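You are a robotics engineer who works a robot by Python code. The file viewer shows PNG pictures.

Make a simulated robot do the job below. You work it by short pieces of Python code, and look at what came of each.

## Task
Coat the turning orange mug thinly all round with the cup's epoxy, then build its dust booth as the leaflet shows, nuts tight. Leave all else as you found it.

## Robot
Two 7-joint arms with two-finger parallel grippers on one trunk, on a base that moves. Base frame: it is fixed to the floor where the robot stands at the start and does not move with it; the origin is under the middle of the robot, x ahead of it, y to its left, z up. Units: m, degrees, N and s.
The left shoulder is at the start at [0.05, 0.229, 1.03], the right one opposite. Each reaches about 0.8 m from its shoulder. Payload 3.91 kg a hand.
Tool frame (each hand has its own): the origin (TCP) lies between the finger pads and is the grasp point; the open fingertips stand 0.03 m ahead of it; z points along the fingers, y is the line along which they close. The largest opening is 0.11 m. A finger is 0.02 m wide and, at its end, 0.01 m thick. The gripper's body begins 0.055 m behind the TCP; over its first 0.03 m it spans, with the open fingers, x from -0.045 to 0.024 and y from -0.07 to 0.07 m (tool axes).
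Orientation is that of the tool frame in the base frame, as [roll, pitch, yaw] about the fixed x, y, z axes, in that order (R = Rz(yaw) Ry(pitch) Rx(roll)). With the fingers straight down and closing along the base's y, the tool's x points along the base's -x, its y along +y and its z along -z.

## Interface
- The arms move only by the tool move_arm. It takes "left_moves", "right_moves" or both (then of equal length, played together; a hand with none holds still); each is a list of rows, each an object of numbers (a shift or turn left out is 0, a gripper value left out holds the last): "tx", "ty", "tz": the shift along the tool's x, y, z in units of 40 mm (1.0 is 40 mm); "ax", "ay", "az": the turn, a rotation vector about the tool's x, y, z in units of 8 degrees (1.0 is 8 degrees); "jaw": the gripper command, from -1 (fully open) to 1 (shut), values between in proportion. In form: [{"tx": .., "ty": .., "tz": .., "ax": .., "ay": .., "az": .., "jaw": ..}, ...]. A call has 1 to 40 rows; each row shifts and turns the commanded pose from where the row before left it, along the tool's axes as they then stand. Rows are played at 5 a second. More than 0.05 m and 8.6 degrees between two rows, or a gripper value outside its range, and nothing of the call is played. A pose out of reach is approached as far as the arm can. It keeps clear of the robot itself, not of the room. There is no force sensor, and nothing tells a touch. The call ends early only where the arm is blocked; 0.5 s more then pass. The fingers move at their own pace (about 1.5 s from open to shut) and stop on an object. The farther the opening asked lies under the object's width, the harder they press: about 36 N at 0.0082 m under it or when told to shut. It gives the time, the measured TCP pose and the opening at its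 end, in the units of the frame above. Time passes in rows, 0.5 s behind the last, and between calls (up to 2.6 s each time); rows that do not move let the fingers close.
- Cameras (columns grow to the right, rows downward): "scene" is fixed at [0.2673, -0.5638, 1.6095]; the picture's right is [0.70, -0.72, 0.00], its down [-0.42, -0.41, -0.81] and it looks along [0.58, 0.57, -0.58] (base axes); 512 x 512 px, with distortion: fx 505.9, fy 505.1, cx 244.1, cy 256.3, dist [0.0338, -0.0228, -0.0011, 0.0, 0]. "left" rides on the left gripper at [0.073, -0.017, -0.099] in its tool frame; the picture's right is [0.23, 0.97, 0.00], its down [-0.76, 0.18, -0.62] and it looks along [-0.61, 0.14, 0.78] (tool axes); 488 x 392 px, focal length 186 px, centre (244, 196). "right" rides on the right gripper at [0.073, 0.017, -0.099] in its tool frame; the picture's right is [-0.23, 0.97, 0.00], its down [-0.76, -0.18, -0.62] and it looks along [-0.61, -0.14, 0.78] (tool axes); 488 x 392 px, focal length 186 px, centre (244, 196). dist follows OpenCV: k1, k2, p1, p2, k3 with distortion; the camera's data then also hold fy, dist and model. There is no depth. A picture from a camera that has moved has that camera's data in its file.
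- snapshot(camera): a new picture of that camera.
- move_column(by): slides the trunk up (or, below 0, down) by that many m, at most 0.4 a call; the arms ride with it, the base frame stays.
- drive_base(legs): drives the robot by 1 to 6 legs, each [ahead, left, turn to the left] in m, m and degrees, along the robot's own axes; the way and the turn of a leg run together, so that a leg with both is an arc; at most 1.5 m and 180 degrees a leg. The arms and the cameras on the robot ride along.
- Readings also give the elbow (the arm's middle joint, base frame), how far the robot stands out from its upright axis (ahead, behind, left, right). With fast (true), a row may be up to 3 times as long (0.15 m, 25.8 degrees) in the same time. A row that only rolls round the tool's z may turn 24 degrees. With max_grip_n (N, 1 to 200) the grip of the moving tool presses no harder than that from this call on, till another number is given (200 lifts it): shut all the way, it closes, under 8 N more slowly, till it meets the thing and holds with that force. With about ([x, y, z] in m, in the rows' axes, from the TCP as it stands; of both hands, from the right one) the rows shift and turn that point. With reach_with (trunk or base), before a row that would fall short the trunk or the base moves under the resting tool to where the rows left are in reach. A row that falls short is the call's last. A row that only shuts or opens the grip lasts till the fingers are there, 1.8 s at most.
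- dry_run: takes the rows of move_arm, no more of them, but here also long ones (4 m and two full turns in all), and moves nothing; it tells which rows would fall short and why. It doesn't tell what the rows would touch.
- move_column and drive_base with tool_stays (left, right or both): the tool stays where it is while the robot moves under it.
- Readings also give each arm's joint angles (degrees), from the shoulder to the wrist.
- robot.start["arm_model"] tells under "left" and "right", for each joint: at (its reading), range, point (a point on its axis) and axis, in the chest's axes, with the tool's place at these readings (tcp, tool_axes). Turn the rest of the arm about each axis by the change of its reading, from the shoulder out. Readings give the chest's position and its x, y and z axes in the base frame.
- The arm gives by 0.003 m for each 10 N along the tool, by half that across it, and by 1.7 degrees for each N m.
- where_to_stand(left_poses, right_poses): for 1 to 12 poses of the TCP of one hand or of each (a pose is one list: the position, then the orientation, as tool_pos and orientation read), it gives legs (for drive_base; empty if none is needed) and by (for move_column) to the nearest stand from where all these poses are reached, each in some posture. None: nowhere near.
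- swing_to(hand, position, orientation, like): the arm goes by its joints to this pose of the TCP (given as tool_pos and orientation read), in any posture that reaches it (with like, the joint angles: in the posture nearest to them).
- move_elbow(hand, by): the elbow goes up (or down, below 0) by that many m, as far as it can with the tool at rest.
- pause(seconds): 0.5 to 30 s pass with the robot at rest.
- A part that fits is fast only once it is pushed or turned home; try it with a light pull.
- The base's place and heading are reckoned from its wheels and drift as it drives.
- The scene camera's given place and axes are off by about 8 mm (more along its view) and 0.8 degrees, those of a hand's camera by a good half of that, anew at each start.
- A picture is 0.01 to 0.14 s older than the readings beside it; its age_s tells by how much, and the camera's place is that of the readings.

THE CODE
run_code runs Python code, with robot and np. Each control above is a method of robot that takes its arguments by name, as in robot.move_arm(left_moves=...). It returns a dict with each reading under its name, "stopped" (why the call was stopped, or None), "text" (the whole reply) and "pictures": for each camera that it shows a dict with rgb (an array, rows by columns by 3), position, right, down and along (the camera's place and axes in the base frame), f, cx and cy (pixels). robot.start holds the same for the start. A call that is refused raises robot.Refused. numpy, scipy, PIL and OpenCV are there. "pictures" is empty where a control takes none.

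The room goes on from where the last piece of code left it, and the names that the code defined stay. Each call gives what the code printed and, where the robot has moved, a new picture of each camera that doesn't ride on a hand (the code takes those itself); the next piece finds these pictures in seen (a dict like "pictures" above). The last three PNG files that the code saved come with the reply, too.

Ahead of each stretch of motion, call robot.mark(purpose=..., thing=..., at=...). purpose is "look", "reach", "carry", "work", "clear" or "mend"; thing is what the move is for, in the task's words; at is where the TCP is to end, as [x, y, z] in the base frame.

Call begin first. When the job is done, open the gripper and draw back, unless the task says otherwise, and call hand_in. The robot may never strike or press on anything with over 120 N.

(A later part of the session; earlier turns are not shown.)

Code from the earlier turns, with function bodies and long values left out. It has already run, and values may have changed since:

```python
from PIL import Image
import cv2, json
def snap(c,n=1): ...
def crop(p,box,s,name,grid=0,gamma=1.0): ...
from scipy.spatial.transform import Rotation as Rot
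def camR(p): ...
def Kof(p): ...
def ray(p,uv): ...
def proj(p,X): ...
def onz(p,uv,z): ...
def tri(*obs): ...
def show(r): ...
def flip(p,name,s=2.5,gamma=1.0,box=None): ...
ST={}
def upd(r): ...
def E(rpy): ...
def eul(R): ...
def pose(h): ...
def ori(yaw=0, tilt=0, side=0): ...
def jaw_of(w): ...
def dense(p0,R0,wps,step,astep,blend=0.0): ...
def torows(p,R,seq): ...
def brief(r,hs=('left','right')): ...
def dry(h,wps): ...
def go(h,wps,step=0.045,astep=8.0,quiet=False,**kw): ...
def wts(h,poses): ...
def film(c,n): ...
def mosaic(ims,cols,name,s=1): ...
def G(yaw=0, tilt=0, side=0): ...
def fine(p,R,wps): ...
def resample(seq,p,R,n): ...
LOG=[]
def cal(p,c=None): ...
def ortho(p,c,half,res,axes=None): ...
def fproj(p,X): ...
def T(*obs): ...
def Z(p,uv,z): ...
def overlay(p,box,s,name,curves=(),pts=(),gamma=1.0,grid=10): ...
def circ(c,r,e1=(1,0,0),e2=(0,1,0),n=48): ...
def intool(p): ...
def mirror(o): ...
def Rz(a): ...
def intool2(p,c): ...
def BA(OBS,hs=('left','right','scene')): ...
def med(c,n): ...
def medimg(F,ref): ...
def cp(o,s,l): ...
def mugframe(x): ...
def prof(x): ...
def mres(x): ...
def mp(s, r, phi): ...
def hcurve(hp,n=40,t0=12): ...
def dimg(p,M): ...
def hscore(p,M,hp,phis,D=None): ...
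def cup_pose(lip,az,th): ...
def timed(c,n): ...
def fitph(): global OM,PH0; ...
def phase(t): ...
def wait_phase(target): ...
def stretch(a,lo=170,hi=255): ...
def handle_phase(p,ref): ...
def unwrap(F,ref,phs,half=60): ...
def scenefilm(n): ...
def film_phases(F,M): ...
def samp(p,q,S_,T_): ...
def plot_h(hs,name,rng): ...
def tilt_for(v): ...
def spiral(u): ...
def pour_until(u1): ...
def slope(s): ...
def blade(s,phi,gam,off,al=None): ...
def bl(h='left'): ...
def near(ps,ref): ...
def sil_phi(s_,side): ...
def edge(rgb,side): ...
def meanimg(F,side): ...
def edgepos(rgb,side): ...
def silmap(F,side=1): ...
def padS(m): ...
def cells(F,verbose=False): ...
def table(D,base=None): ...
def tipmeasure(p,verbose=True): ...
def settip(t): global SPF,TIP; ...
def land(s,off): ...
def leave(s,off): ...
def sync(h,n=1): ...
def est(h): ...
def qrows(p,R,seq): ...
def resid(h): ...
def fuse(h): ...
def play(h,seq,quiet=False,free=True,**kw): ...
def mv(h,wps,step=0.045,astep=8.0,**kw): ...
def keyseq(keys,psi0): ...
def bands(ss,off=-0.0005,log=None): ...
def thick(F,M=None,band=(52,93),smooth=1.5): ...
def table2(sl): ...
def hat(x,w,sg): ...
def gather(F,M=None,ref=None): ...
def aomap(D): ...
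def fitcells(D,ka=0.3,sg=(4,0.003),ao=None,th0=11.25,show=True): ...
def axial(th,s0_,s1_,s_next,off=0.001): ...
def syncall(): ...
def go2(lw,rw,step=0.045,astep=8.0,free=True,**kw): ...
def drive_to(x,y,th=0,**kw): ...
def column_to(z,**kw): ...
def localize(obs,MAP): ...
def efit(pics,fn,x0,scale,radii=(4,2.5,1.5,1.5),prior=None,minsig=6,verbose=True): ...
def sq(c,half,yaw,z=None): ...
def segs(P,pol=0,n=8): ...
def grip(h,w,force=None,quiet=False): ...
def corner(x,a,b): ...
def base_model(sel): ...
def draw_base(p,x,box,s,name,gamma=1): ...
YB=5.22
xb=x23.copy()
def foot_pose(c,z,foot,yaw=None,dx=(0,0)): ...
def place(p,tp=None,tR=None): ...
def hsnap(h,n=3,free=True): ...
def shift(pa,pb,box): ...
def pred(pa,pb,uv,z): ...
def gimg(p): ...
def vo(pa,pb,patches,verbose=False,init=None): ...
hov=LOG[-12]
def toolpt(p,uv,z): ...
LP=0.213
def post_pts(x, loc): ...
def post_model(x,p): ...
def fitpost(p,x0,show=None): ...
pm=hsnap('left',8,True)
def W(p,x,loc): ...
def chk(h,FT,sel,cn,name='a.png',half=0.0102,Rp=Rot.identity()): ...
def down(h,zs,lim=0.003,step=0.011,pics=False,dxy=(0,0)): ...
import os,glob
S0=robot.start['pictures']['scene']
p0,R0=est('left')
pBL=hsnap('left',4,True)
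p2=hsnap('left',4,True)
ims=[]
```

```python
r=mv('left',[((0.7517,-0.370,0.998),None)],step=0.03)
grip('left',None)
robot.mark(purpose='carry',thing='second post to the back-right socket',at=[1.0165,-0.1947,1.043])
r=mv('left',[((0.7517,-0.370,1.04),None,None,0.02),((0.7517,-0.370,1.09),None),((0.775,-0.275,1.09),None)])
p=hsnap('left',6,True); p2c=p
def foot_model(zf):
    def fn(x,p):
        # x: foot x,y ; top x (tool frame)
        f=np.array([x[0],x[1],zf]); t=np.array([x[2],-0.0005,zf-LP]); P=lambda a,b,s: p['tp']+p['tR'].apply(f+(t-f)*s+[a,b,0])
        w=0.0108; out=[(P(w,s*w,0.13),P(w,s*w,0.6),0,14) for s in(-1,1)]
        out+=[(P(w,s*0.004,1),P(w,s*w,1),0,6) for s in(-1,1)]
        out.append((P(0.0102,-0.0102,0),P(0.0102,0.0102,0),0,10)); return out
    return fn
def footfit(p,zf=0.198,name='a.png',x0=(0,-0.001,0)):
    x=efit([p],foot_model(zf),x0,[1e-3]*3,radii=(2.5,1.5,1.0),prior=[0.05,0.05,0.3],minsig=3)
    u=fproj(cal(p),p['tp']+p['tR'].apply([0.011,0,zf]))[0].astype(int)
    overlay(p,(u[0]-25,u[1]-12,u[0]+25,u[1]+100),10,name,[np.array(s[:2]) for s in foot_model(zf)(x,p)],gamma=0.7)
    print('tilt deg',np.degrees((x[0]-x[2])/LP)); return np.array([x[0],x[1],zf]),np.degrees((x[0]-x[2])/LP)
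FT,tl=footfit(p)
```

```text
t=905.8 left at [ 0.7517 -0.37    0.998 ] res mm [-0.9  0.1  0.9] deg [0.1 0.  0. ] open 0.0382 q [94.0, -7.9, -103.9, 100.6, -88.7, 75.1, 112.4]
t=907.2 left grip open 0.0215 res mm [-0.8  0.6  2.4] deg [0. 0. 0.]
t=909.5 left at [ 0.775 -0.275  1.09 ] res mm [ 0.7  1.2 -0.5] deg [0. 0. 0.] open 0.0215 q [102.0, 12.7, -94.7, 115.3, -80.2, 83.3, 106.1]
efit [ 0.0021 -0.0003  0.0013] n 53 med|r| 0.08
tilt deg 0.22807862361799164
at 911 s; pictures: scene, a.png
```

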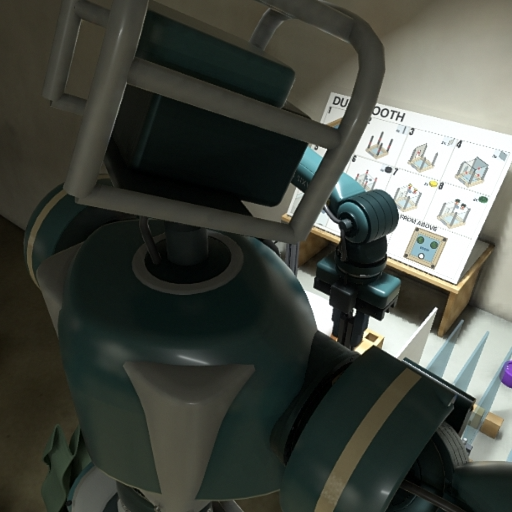

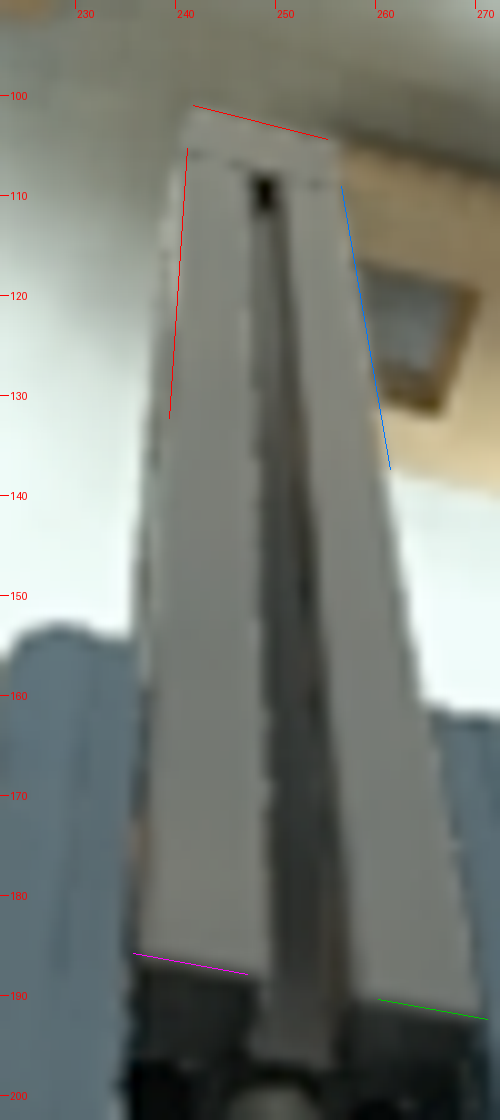

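```python
def spot(p,guess):
    g=cv2.cvtColor(p['rgb'],cv2.COLOR_RGB2GRAY).astype(float); u,v=int(round(guess[0])),int(round(guess[1]))
    w=cv2.GaussianBlur(g,(0,0),0.7)[v-5:v+6,u-4:u+5]; j,i=np.unravel_index(w.argmin(),w.shape); u+=i-4; v+=j-5
    w=g[v-2:v+3,u-2:u+3]; m=np.clip(w.min()+0.6*(np.median(g[v-3:v+4,u-5:u+6])-w.min())-w,0,None); U,V=np.meshgrid(np.arange(-2,3),np.arange(-2,3))
    return np.array([u+(m*U).sum()/m.sum(),v+(m*V).sum()/m.sum()])
s_h=spot(hov,(249,111)); s_m=spot(pm,(248,117)); s_2=spot(p2c,(249,110)); print(s_h,s_m,s_2)
print(toolpt(hov,s_h,0.173),toolpt(pm,s_m,0.158),toolpt(p2c,s_2,0.173))
OFF=np.array([0.0005,-0.0014,0.198])-toolpt(hov,s_h,0.173); print(OFF, toolpt(pm,s_m,0.158)+OFF)
FT=toolpt(p2c,s_2,0.173)+OFF; print(FT)
tl=np.degrees((FT[0]-0.001)/LP); Rp=Rot.from_euler('y',tl,degrees=True); Rt=G(5.15,0)*Rp.inv()
sBR=corner(xb,1,-1); tgt=np.r_[sBR[:2],0.8445]-Rt.apply(FT); print(tgt,tl)
r=mv('left',[((0.85,-0.252,1.09),None),((0.99,-0.235,1.085),None),(tgt+[0.002,-0.003,0.02],Rt),(tgt,Rt,None,0.012)])
pp=hsnap('left',4,True); flip(pp,'b.png')
```

```text
[248.589 111.242] [247.9193 117.4372] [249.0439 110.1628]
[0.0071 0.0006 0.173 ] [0.003  0.0004 0.158 ] [0.0086 0.0009 0.173 ]
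[-0.0066 -0.002   0.025 ] [-0.0036 -0.0016  0.183 ]
[ 0.002  -0.0011  0.198 ]
[ 1.0152 -0.1957  1.0425] 0.2716159208281261
t=915.9 left at [ 1.0152 -0.1957  1.0425] res mm [-0.6 -0.8  0.7] deg [0.1 0.  0.1] open 0.0215 q [92.7, 13.3, -98.2, 66.5, -84.3, 84.4, 57.3]
at 917 s; pictures: scene, b.png
```

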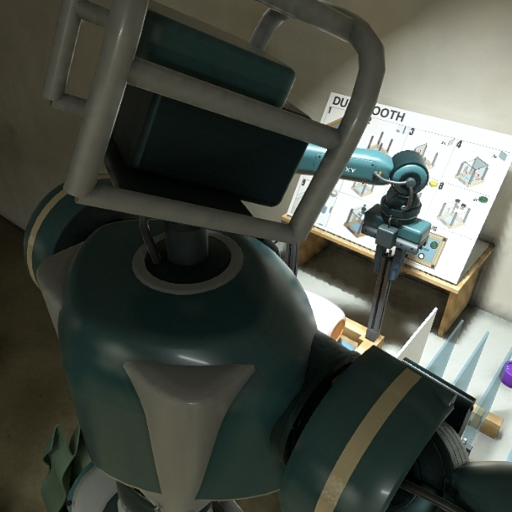

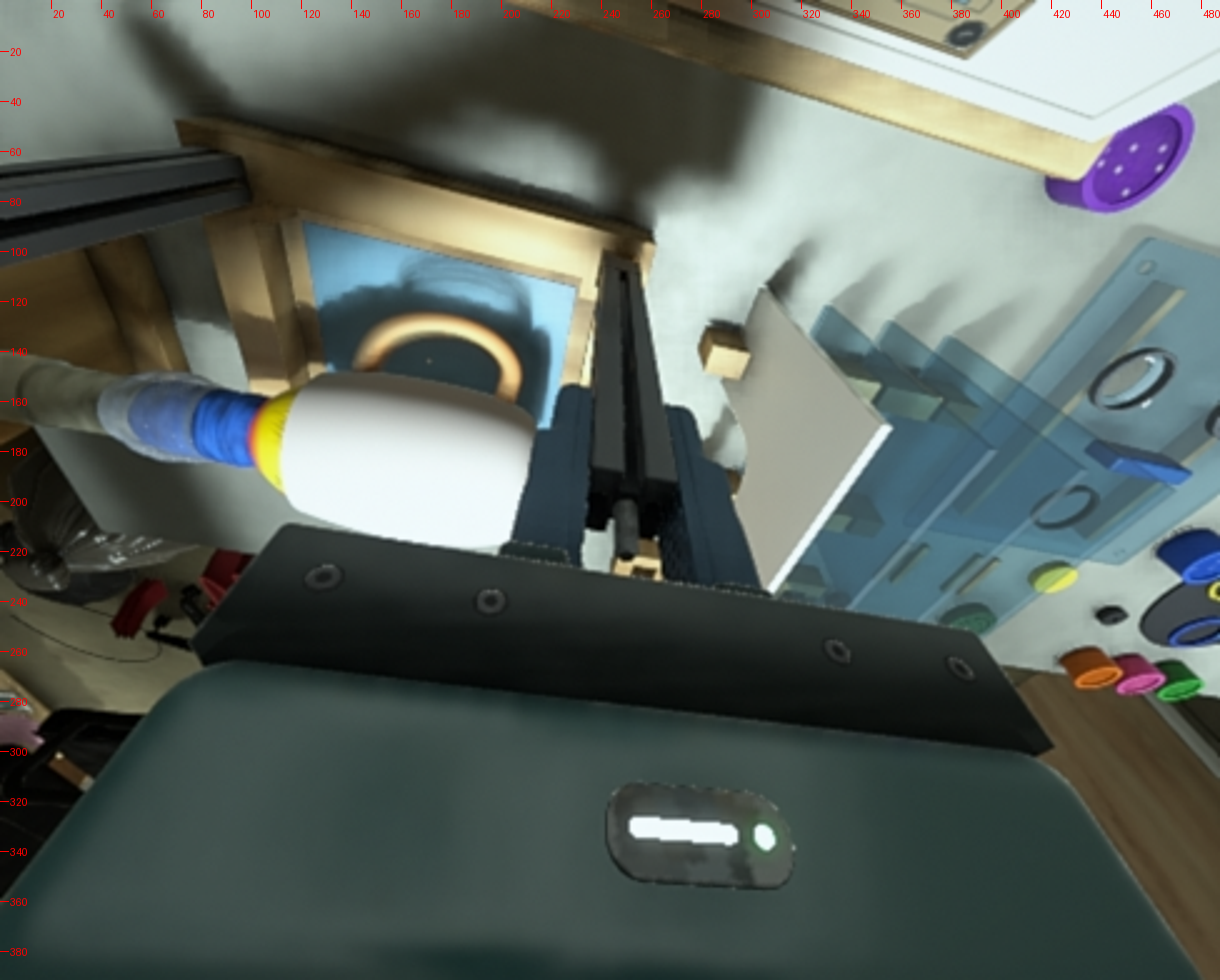

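```python
SBR=([('BR',[0,3])],[(3,0.02,0.5),(3,0.5,0.98),(2,0.88,1.0)])
p,s,f=chk('left',FT,SBR,'BR',Rp=Rp)
crop(p,(225,88,275,128),22,'b.png',5,0.8)
```

```text
efit [ 0.8975 -0.0945  5.3613  0.84    0.0111  0.1299] n 47 med|r| 0.08
socket [ 1.0173 -0.1937  0.84  ] foot [ 1.016  -0.1946  0.8446] off mm [-1.3 -0.9  4.6]
at 920 s; pictures: a.png, b.png
```

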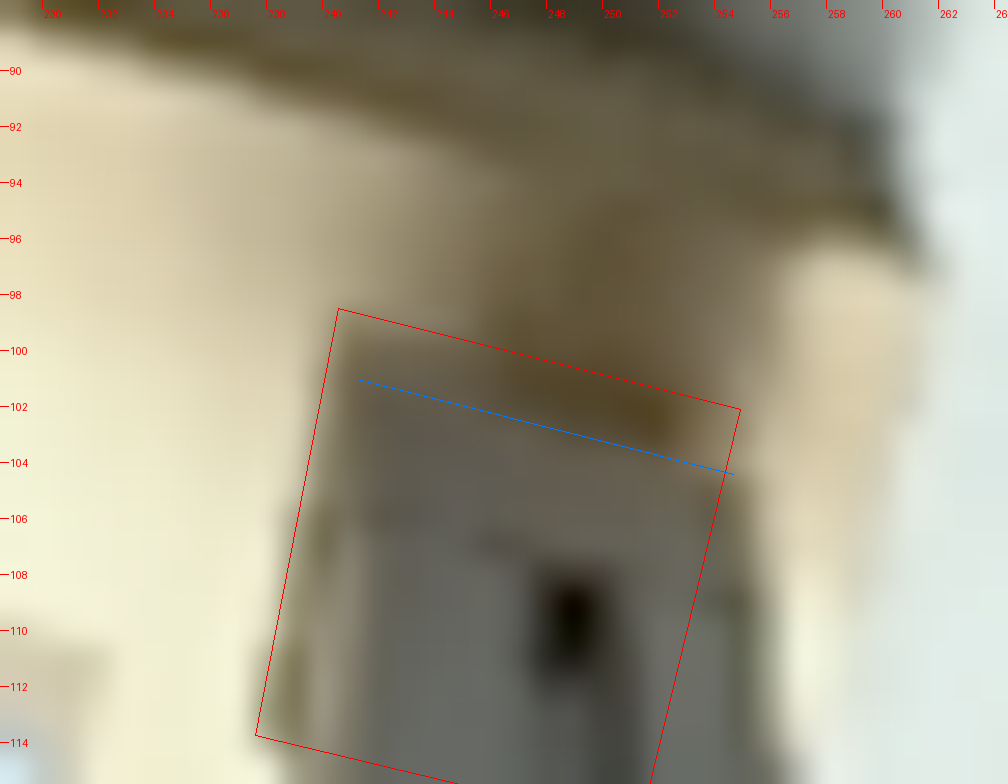

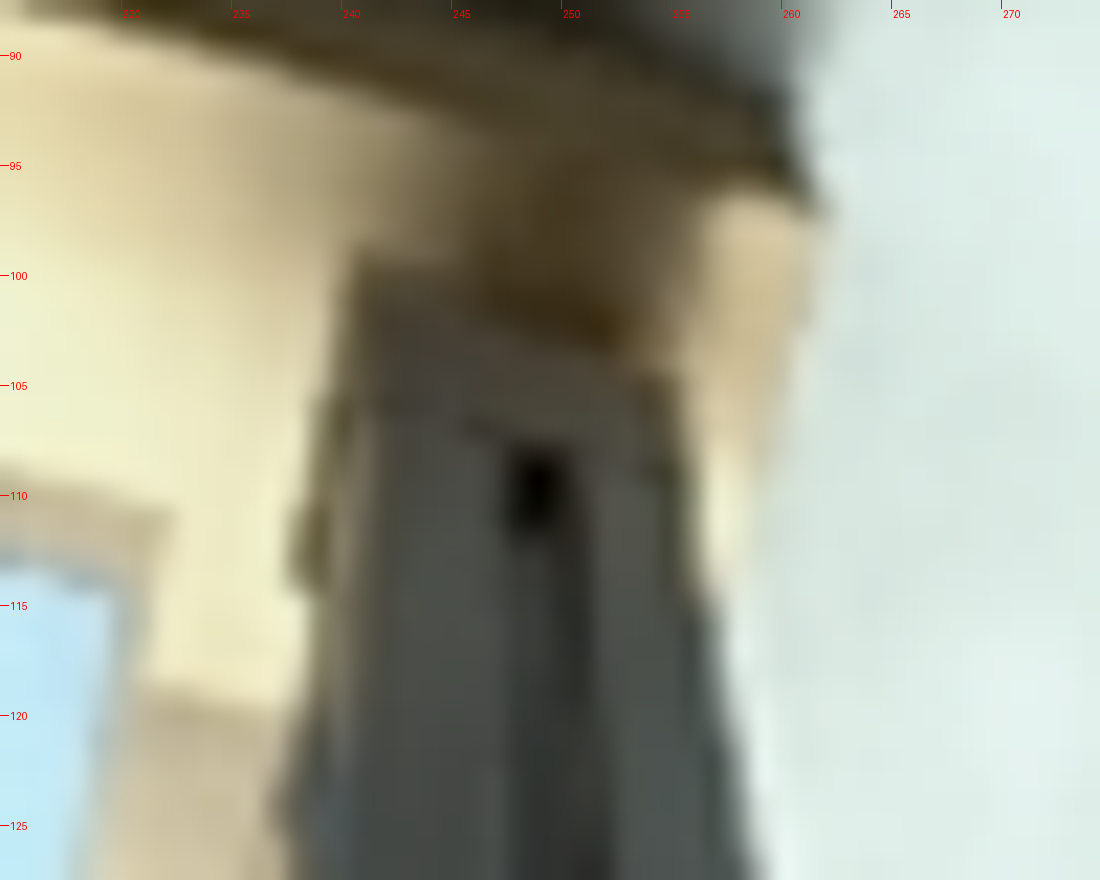

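```python
def seat_post(h,dxy,zseat,name):
    p,R=est(h); q=p+[dxy[0],dxy[1],-0.001]
    mv(h,[(q,None),(q,None),(np.r_[q[:2],zseat+0.0225],None)],step=0.005,free=False)
    if resid(h)[0][2]>0.0028: print('guard: on the rim'); return False
    ok,_=down(h,[zseat+0.002],lim=0.004)
    if not ok: return False
    robot.mark(purpose='work',thing='press the '+name+' post home and check it with a light pull',at=list(map(float,np.r_[q[:2],zseat])))
    ok,s=down(h,[zseat-0.009],lim=0.02,step=0.006,pics=True); return s[0][1]
pr=seat_post('left',(0.0013,0.0011),1.0103,'back-right')
if pr is not False:
    zs=pr['tp'][2]; ok,s=down('left',[zs+0.0018],lim=0.02,step=0.006,pics=True); p=s[0][1]
    PT3=[((66,42,100,66),0.84),((110,80,135,112),0.83),((276,126,302,154),0.84),((415,40,480,88),0.84),((432,134,474,168),0.83),((408,220,434,240),0.81),((322,118,395,150),0.81)]
    a,R=vo(pr,p,PT3); print(np.round(pr['tp'],4),np.round(p['tp'],4),'->',np.round(a,4))
```

```text
t=924.3 left at [ 1.0164 -0.1948  1.0328] res mm [ 1.5 -0.   0.2] deg [0.2 0.1 0.1] open 0.0215 q [91.8, 13.2, -98.6, 66.0, -84.8, 83.5, 56.8]
t=925.1 left at [ 1.0164 -0.1948  1.0123] res mm [1.  0.7 1.3] deg [0.1 0.  0. ] open 0.0215 q [90.0, 13.2, -99.3, 65.8, -85.9, 81.7, 56.9]
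t=926.0 left at [ 1.0163 -0.1948  1.0013] res mm [ 1.4  0.2 11.6] deg [ 0.2 -0.1  0.1] open 0.0215 q [89.7, 12.7, -99.4, 65.0, -86.1, 81.7, 56.6]
t=927.7 left at [ 1.0163 -0.1948  1.0147] res mm [ 0.1 -0.9 -0. ] deg [ 0.1 -0.1  0. ] open 0.0215 q [90.1, 13.1, -99.3, 65.9, -86.0, 81.8, 57.0]
[ 1.0177 -0.1946  1.0129] [ 1.0164 -0.1957  1.0147] -> [ 1.0177 -0.1944  1.0157]
at 928 s; pictures: scene
```

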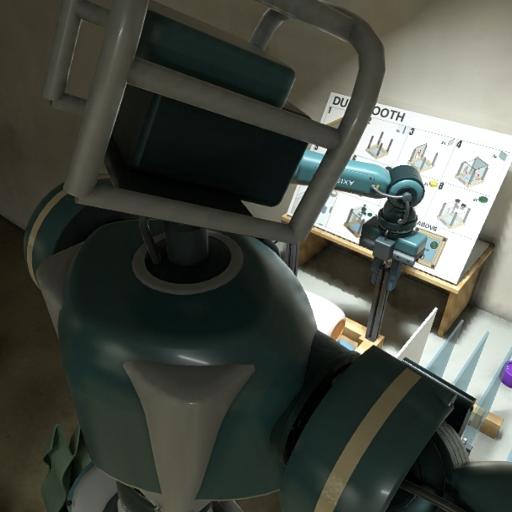

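```python
robot.mark(purpose='work',thing='seat the post in the back-right socket',at=[1.0165,-0.1947,1.012])
p0,R0=est('left')
r=mv('left',[((p0[0],p0[1],1.009),None)],free=False,step=0.007)
robot.mark(purpose='clear',thing='back-right post',at=[1.0165,-0.1947,1.10])
grip('left',0.038)
robot.mark(purpose='reach',thing='third post in the rack',at=[0.7567,-0.4245,1.085])
r=mv('left',[((1.0165,-0.1947,1.095),G(YB,0)),((0.97,-0.235,1.115),None),((0.785,-0.40,1.11),None),((0.7567,-0.4245,1.085),None)])
p3=hsnap('left',4,True)
overlay(p3,(225,85,275,170),10,'a.png',[sq([0.7567,-0.4245,1.013],0.011,YB),sq([0.7567,-0.4245,0.83],0.011,YB)],gamma=0.7); flip(p3,'b.png',gamma=0.8)
```

```text
t=928.9 left at [ 1.0163 -0.1948  1.009 ] res mm [ 0.5 -0.1  3.7] deg [0.1 0.  0. ] open 0.0215 q [89.8, 12.9, -99.3, 65.4, -86.1, 81.7, 56.8]
t=929.7 left grip open 0.0378 res mm [0.9 0.5 0.9] deg [0.2 0.  0. ]
t=932.8 left at [ 0.7567 -0.4245  1.085 ] res mm [-1.8  0.8  1.8] deg [-0.   0.1  0.1] open 0.0378 q [101.5, -15.6, -93.8, 88.7, -78.5, 83.5, 107.8]
at 934 s; pictures: scene, a.png, b.png
```

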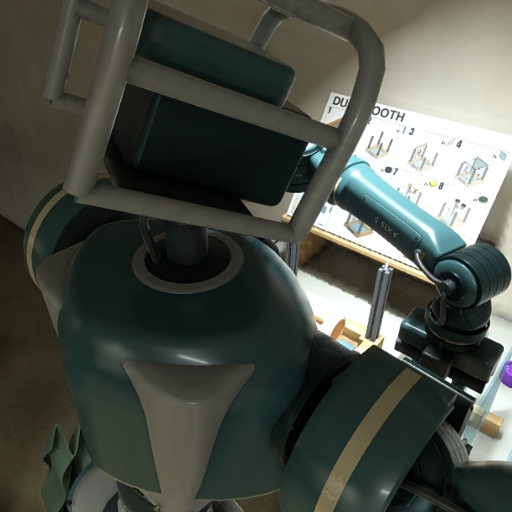

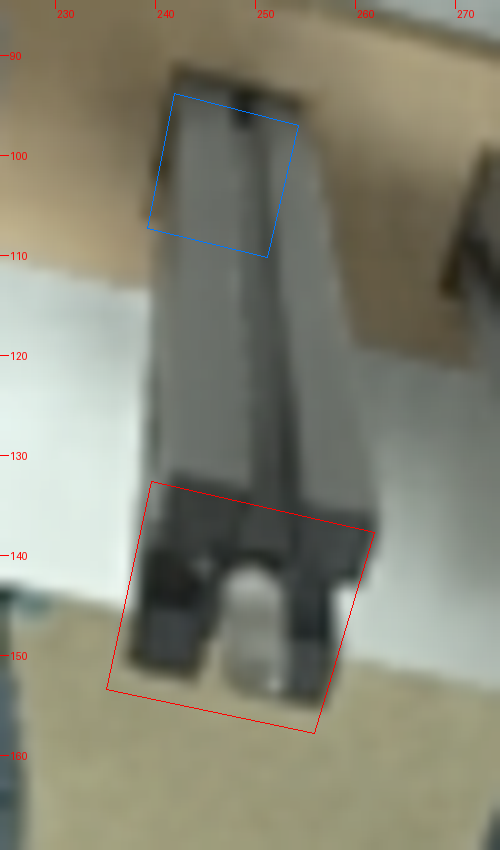

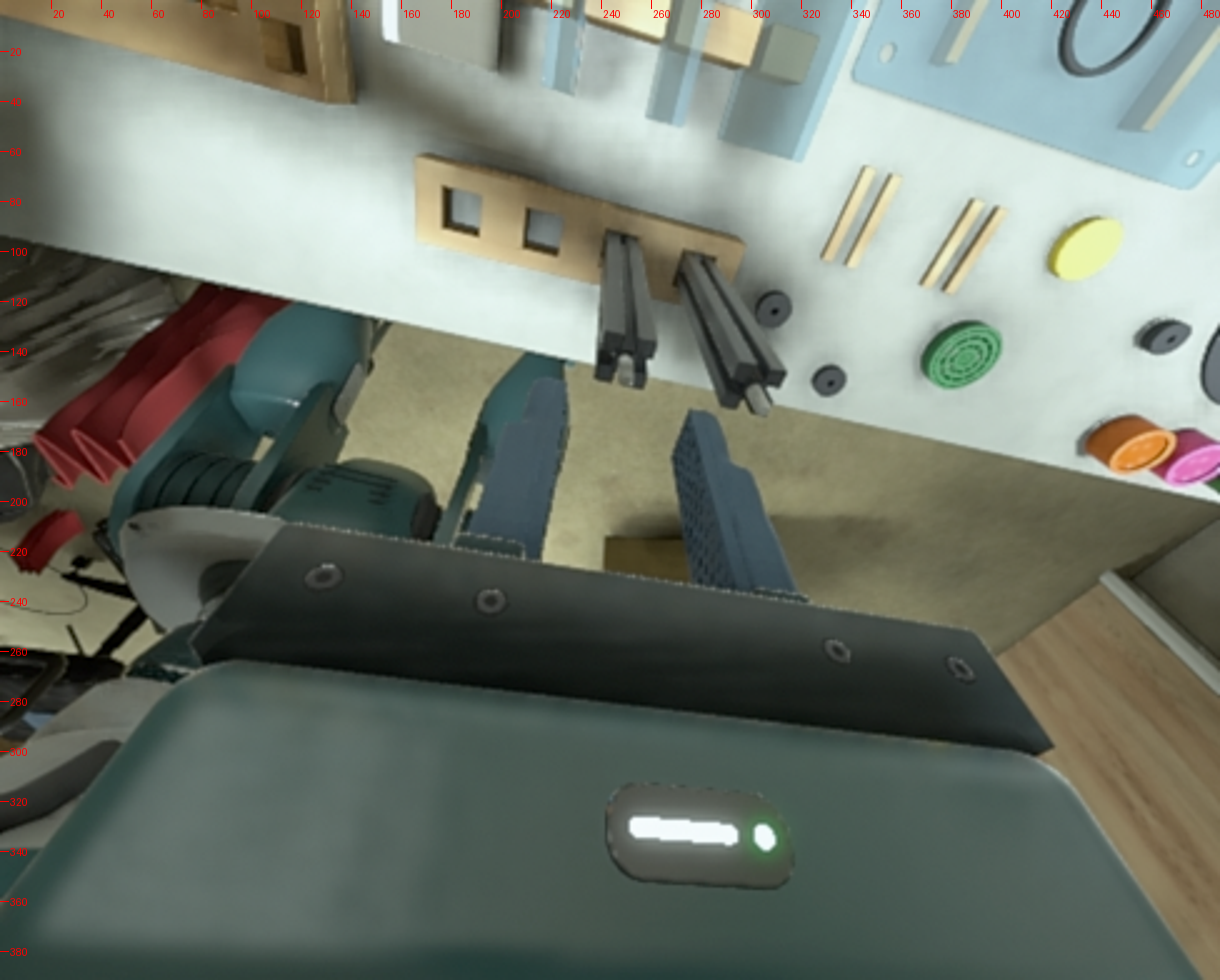

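```python
r=mv('left',[((0.7585,-0.4252,1.06),None),((0.7585,-0.4252,0.998),None)],step=0.03)
grip('left',None)
robot.mark(purpose='carry',thing='third post to the front-left socket',at=[0.7775,0.0043,1.043])
r=mv('left',[((0.7585,-0.4252,1.04),None,None,0.02),((0.7585,-0.4252,1.085),None),((0.752,-0.33,1.09),None)])
sFL=corner(xb,-1,1); print(sFL)
go2([((0.752,-0.15,1.09),None),((0.760,-0.02,1.08),None),((0.7725,0.004,1.052),None)],[((0.775,-0.52,1.11),G(YB,0)),((0.7637,-0.480,1.085),G(YB,0))])
pl=hsnap('left',6,True); pr4=hsnap('right',4,True)
flip(pl,'a.png'); flip(pr4,'b.png',gamma=0.8)
overlay(pr4,(215,85,265,170),10,'c.png',[sq([0.7637,-0.480,1.013],0.011,YB),sq([0.7637,-0.480,0.83],0.011,YB)],gamma=0.7)
```

```text
t=937.7 left at [ 0.7585 -0.4252  0.998 ] res mm [-0.2  1.6  1.2] deg [-0.1  0.1  0.1] open 0.0378 q [93.4, -17.3, -103.8, 87.0, -85.7, 75.4, 107.9]
t=938.6 left grip open 0.0215 res mm [-0.2  1.2  1. ] deg [-0.1  0.1  0.1]
t=940.6 left at [ 0.752 -0.33   1.09 ] res mm [ 2.2 -1.3  1.3] deg [-0.1  0.1  0.1] open 0.0215 q [102.8, 1.3, -94.2, 108.7, -78.9, 82.3, 110.7]
[0.777  0.0045 0.84  ]
t=943.5 left at [0.7725 0.004  1.052 ] res mm [ 2.6 -3.1  1.6] deg [-0.1  0.1  0. ] open 0.0215 q [100.9, 71.5, -102.9, 135.8, -89.3, 85.8, 68.4]
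t=943.5 right at [ 0.7637 -0.48    1.085 ] res mm [1.2 0.1 0.5] deg [-0.   0.1  0.2] open 0.038 q [125.0, 63.0, -121.0, 139.6, -79.2, 79.2, 66.9]
at 946 s; pictures: scene, a.png, b.png, c.png
```

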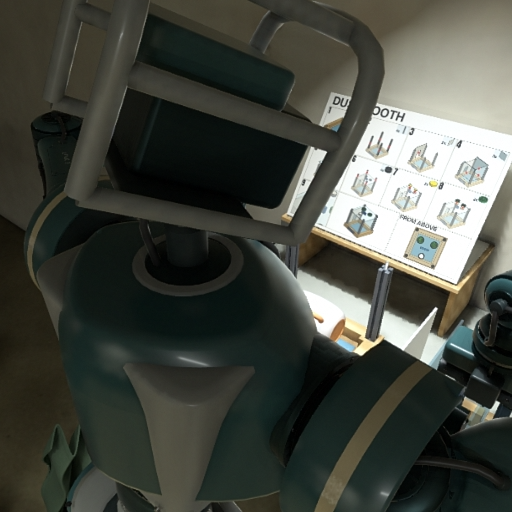

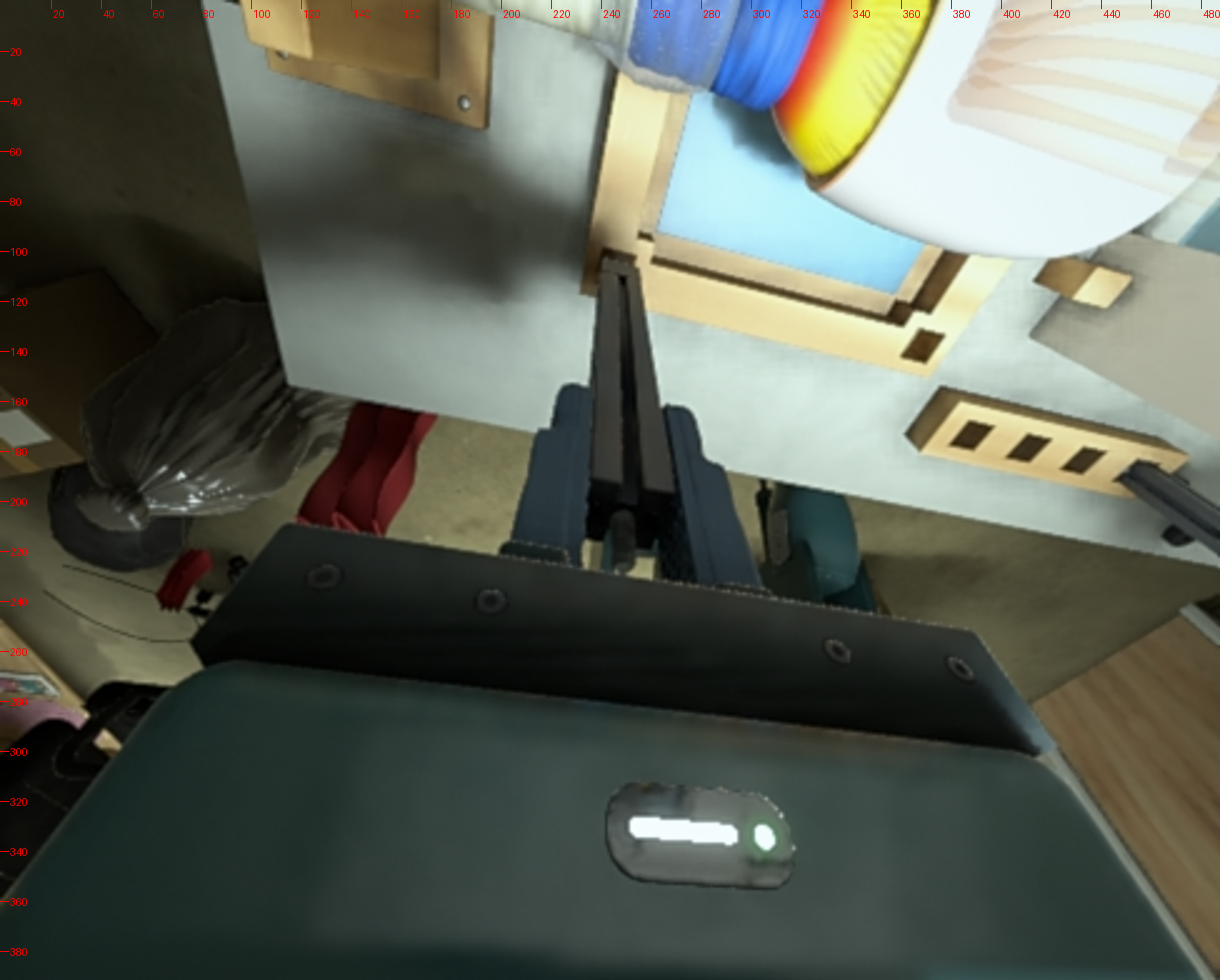

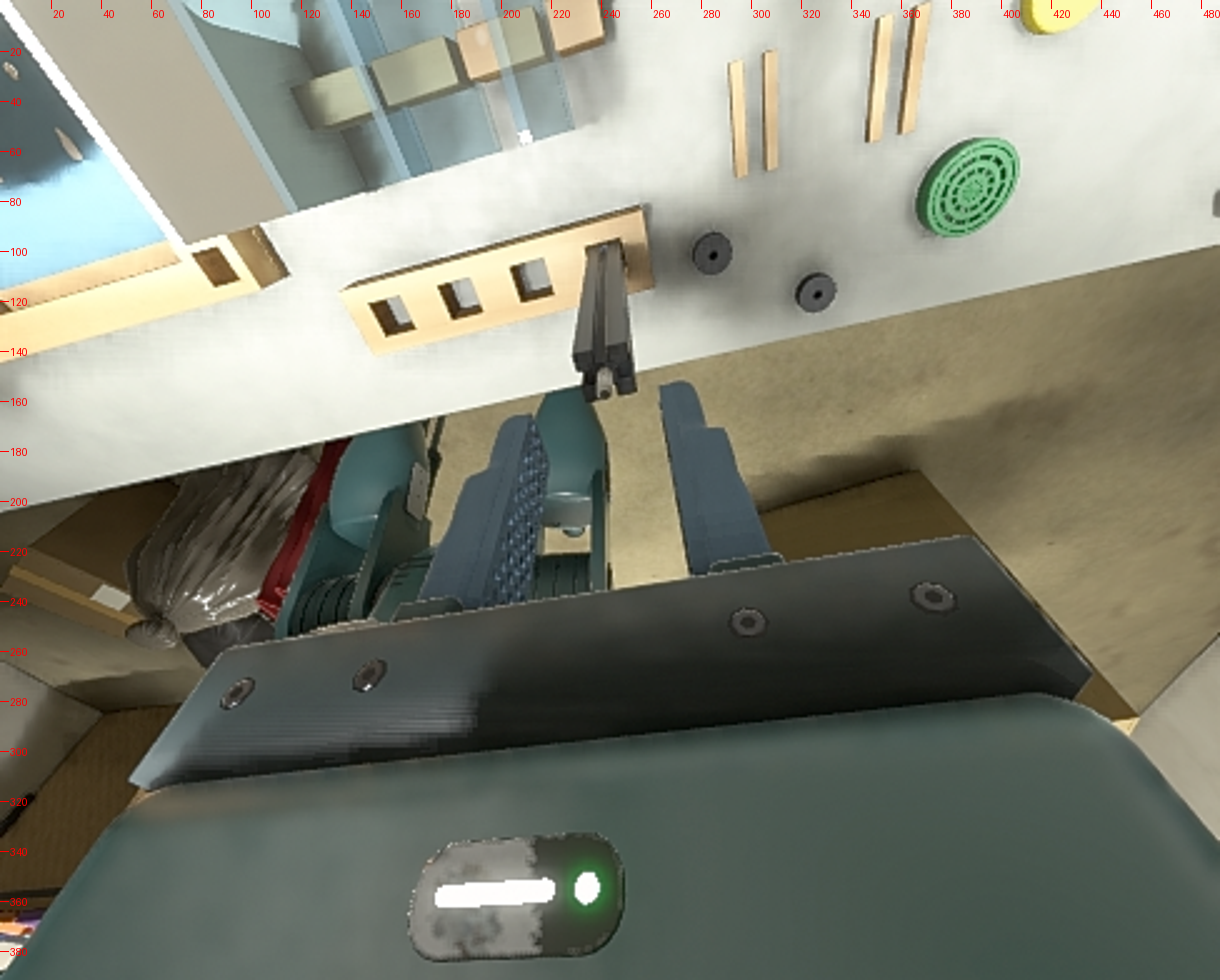

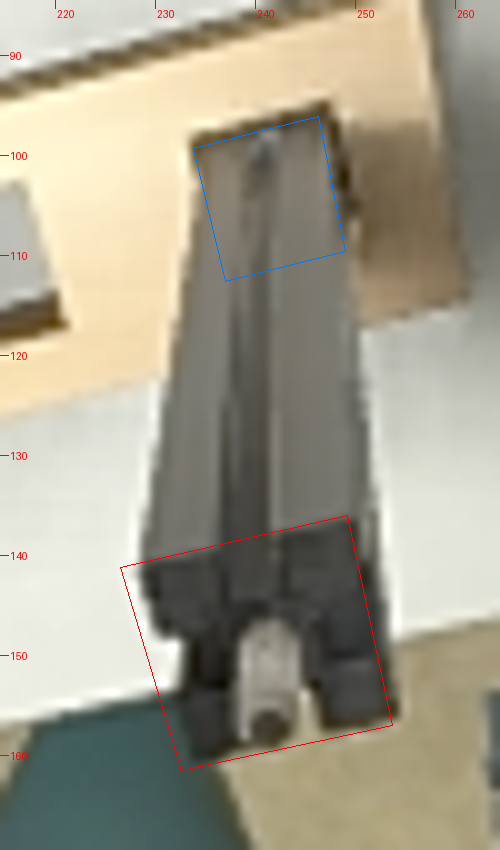

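```python
s_3=spot(pl,(249,111)); FT=toolpt(pl,s_3,0.173+0.001)+OFF; print(s_3,FT)
footfit(pl,0.199,'b.png')
SFL=([('FL',[0,3]),'FR'],[(0,0.5,0.98),(1,0.2,0.98),(2,0.0,0.3)])
p,s,f=chk('left',FT,SFL,'FL')
print(resid('left'), ST['chest position'],ST['chest axes'])
```

```text
[248.7004 111.8736] [-0.0005 -0.001   0.199 ]
efit [ 0.0001 -0.0015 -0.0028] n 53 med|r| 0.19
tilt deg 0.7739055701973273
efit [ 0.8944 -0.0939  5.0939  0.84    0.0105  0.1298] n 77 med|r| 0.16
socket [0.7751 0.0059 0.84  ] foot [0.7722 0.0041 0.8533] off mm [-2.9 -1.8 13.3]
(array([ 0.0021, -0.0025,  0.0013]), array([-0.0627,  0.1171,  0.0325])) [0.4641, -0.2594, 1.2479] [[0.9999, 0.0133, -0.0001], [-0.0133, 0.9999, 0.0], [0.0001, 0.0, 1.0]]
at 949 s; pictures: b.png, a.png
```

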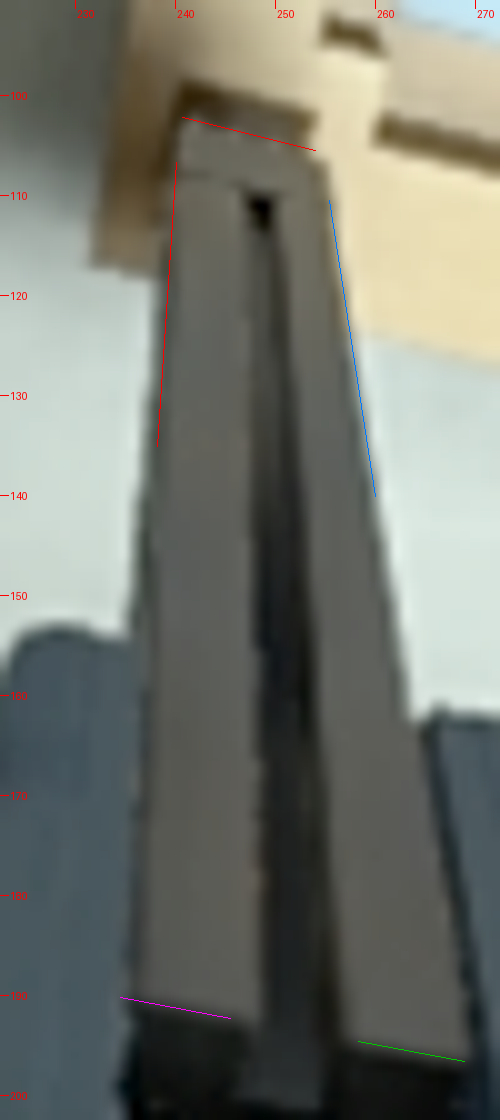

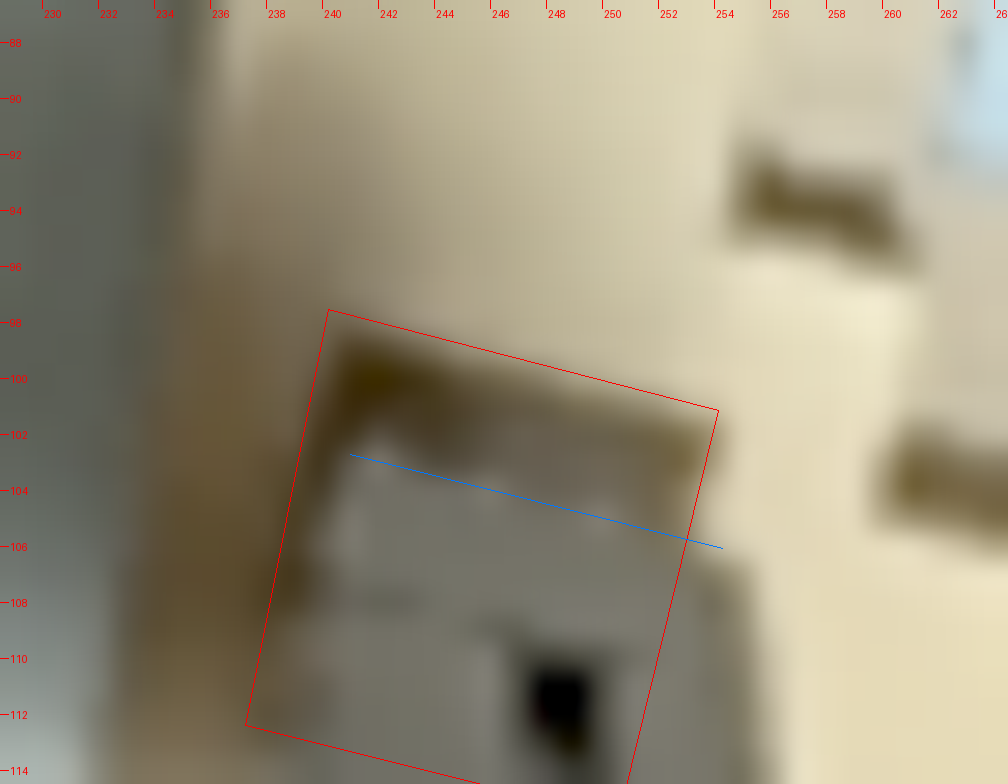

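```python
pL,RL=est('left')
go2([(pL+[0.0026,0.0016,-0.0085],None,None,0.003)],[((0.7640,-0.4808,1.06),None),((0.7640,-0.4808,0.998),None)],step=0.03)
FT=np.array([-0.0002,-0.0012,0.199])
p,s,f=chk('left',FT,SFL,'FL')
d=(s-f)[:2]+[-0.0003,0.0002]; print(d)
if np.linalg.norm(d)<0.002:
    pr=seat_post('left',d,1.0115,'front-left')
```

```text
t=953.1 left at [0.7756 0.005  1.0438] res mm [0.5 0.6 1.5] deg [-0.1  0.1  0. ] open 0.0215 q [99.7, 71.9, -103.6, 135.5, -90.8, 84.9, 67.9]
t=953.1 right at [ 0.764  -0.4808  0.998 ] res mm [ 0.6  0.2 -0.1] deg [-0.1  0.1  0.1] open 0.038 q [109.3, 61.2, -126.1, 138.4, -98.0, 70.7, 71.1]
efit [ 0.8963 -0.0946  5.0719  0.84    0.0106  0.1299] n 77 med|r| 0.14
socket [0.777  0.0053 0.84  ] foot [0.7751 0.006  0.8451] off mm [-1.9  0.8  5.1]
[ 0.0016 -0.0006]
t=956.2 left at [0.7773 0.0045 1.034 ] res mm [ 0.2 -0.1  0.5] deg [-0.  -0.1  0. ] open 0.0215 q [98.1, 71.8, -104.3, 135.4, -92.9, 83.5, 68.0]
t=957.0 left at [0.7773 0.0045 1.0135] res mm [ 1.1 -0.4 -0.2] deg [ 0.2 -0.3  0. ] open 0.0215 q [95.2, 71.0, -105.8, 135.0, -96.7, 81.2, 68.8]
t=957.9 left at [0.7773 0.0045 1.0025] res mm [ 0.8 -2.   9.2] deg [ 0.3 -0.2  0. ] open 0.0215 q [95.8, 70.6, -107.7, 134.4, -97.3, 80.1, 68.6]
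at 959 s; pictures: scene, a.png
```

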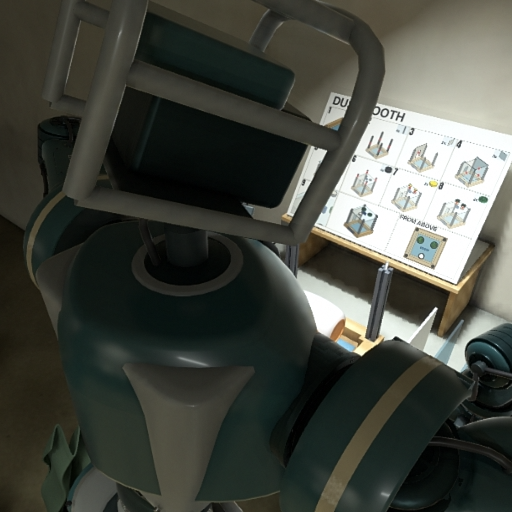

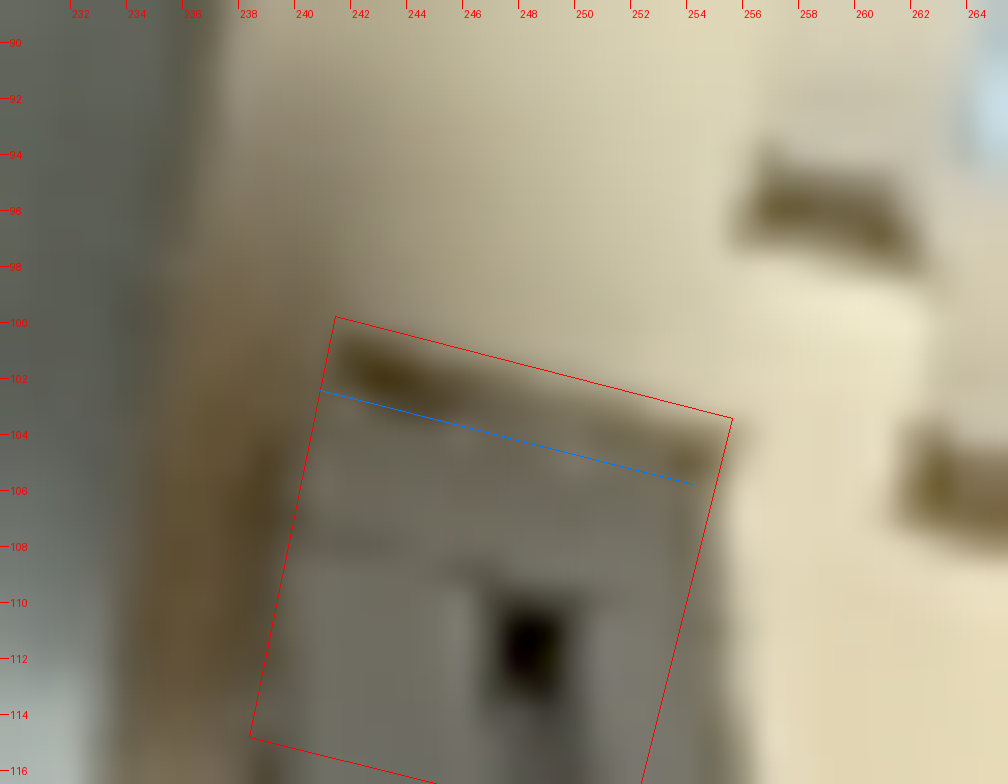

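```python
zs=pr['tp'][2]; ok,s=down('left',[zs+0.002],lim=0.02,step=0.006,pics=True); p=s[0][1]
PT4=[((175,30,200,55),0.812),((100,15,125,35),0.812),((250,88,270,110),0.84),((352,115,390,150),0.84),((372,160,450,200),0.83),((105,140,130,165),0.80)]
a,R=vo(pr,p,PT4); print(np.round(pr['tp'],4),np.round(p['tp'],4),'->',np.round(a,4))
p0,R0=est('left')
r=mv('left',[((p0[0],p0[1],zs-0.003),None)],free=False,step=0.007)
robot.mark(purpose='clear',thing='front-left post; the right hand grasps the fourth post',at=[0.7773,0.0045,1.10])
r=upd(robot.move_arm(left_moves=[{'jaw':jaw_of(0.038)}],right_moves=[{'jaw':1.0}],max_grip_n=200)); print(r['left_opening'],r['right_opening'],resid('right'))
```

```text
t=962.1 left at [0.7773 0.0045 1.0137] res mm [ 1.2 -0.   1. ] deg [ 0.1 -0.2  0. ] open 0.0215 q [96.1, 71.0, -107.2, 134.8, -96.7, 80.5, 68.5]
[0.7781 0.0025 1.0117] [0.7785 0.0045 1.0147] -> [0.7779 0.0026 1.015 ]
t=963.5 left at [0.7773 0.0045 1.0087] res mm [ 0.5 -1.2  1.8] deg [-0.  -0.   0.1] open 0.0215 q [95.6, 70.8, -107.3, 134.4, -97.1, 80.1, 68.4]
0.0377 0.0218 (array([-0.0007,  0.0009,  0.0007]), array([0.0344, 0.0045, 0.0609]))
at 964 s; pictures: scene
```

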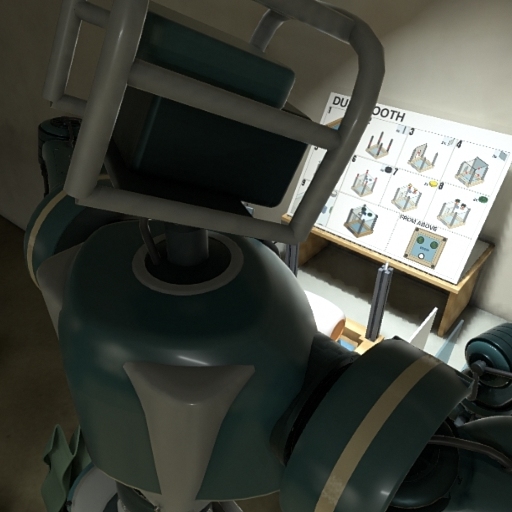

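```python
robot.mark(purpose='carry',thing='fourth post to the front-right socket',at=[0.7975,-0.2148,1.045])
go2([((0.7773,0.0045,1.05),None,None,0.02),((0.7773,0.0045,1.10),None),((0.80,0.03,1.13),None)],[((0.764,-0.4808,1.04),None,None,0.02),((0.764,-0.4808,1.085),None),((0.765,-0.40,1.09),None)])
r=mv('right',[((0.772,-0.29,1.085),None),((0.790,-0.222,1.062),None),((0.7945,-0.2148,1.048),None,None,0.01)])
pr_=hsnap('right',6,True); flip(pr_,'b.png'); FT,tl=footfit(pr_,0.199,'a.png',x0=(0,0,0))
pl=hsnap('left',4,True); flip(pl,'c.png')
```

```text
t=967.1 left at [0.8  0.03 1.13] res mm [ 1.7 -0.5 -0.2] deg [-0.  -0.   0.1] open 0.0377 q [108.4, 72.7, -95.6, 127.9, -78.2, 96.2, 60.1]
t=967.1 right at [ 0.765 -0.4    1.09 ] res mm [-1.   0.8  1.5] deg [0.  0.  0.1] open 0.0218 q [118.5, 44.4, -112.3, 136.4, -76.8, 74.7, 81.8]
t=969.2 right at [ 0.7945 -0.2148  1.048 ] res mm [-1.2  0.3 -0.8] deg [ 0.  -0.1  0. ] open 0.0218 q [108.2, 5.7, -108.4, 108.4, -76.9, 69.3, 92.8]
efit [ 0.      0.0011 -0.0019] n 53 med|r| 0.13
tilt deg 0.5150850843801345
at 972 s; pictures: scene, b.png, a.png, c.png
```

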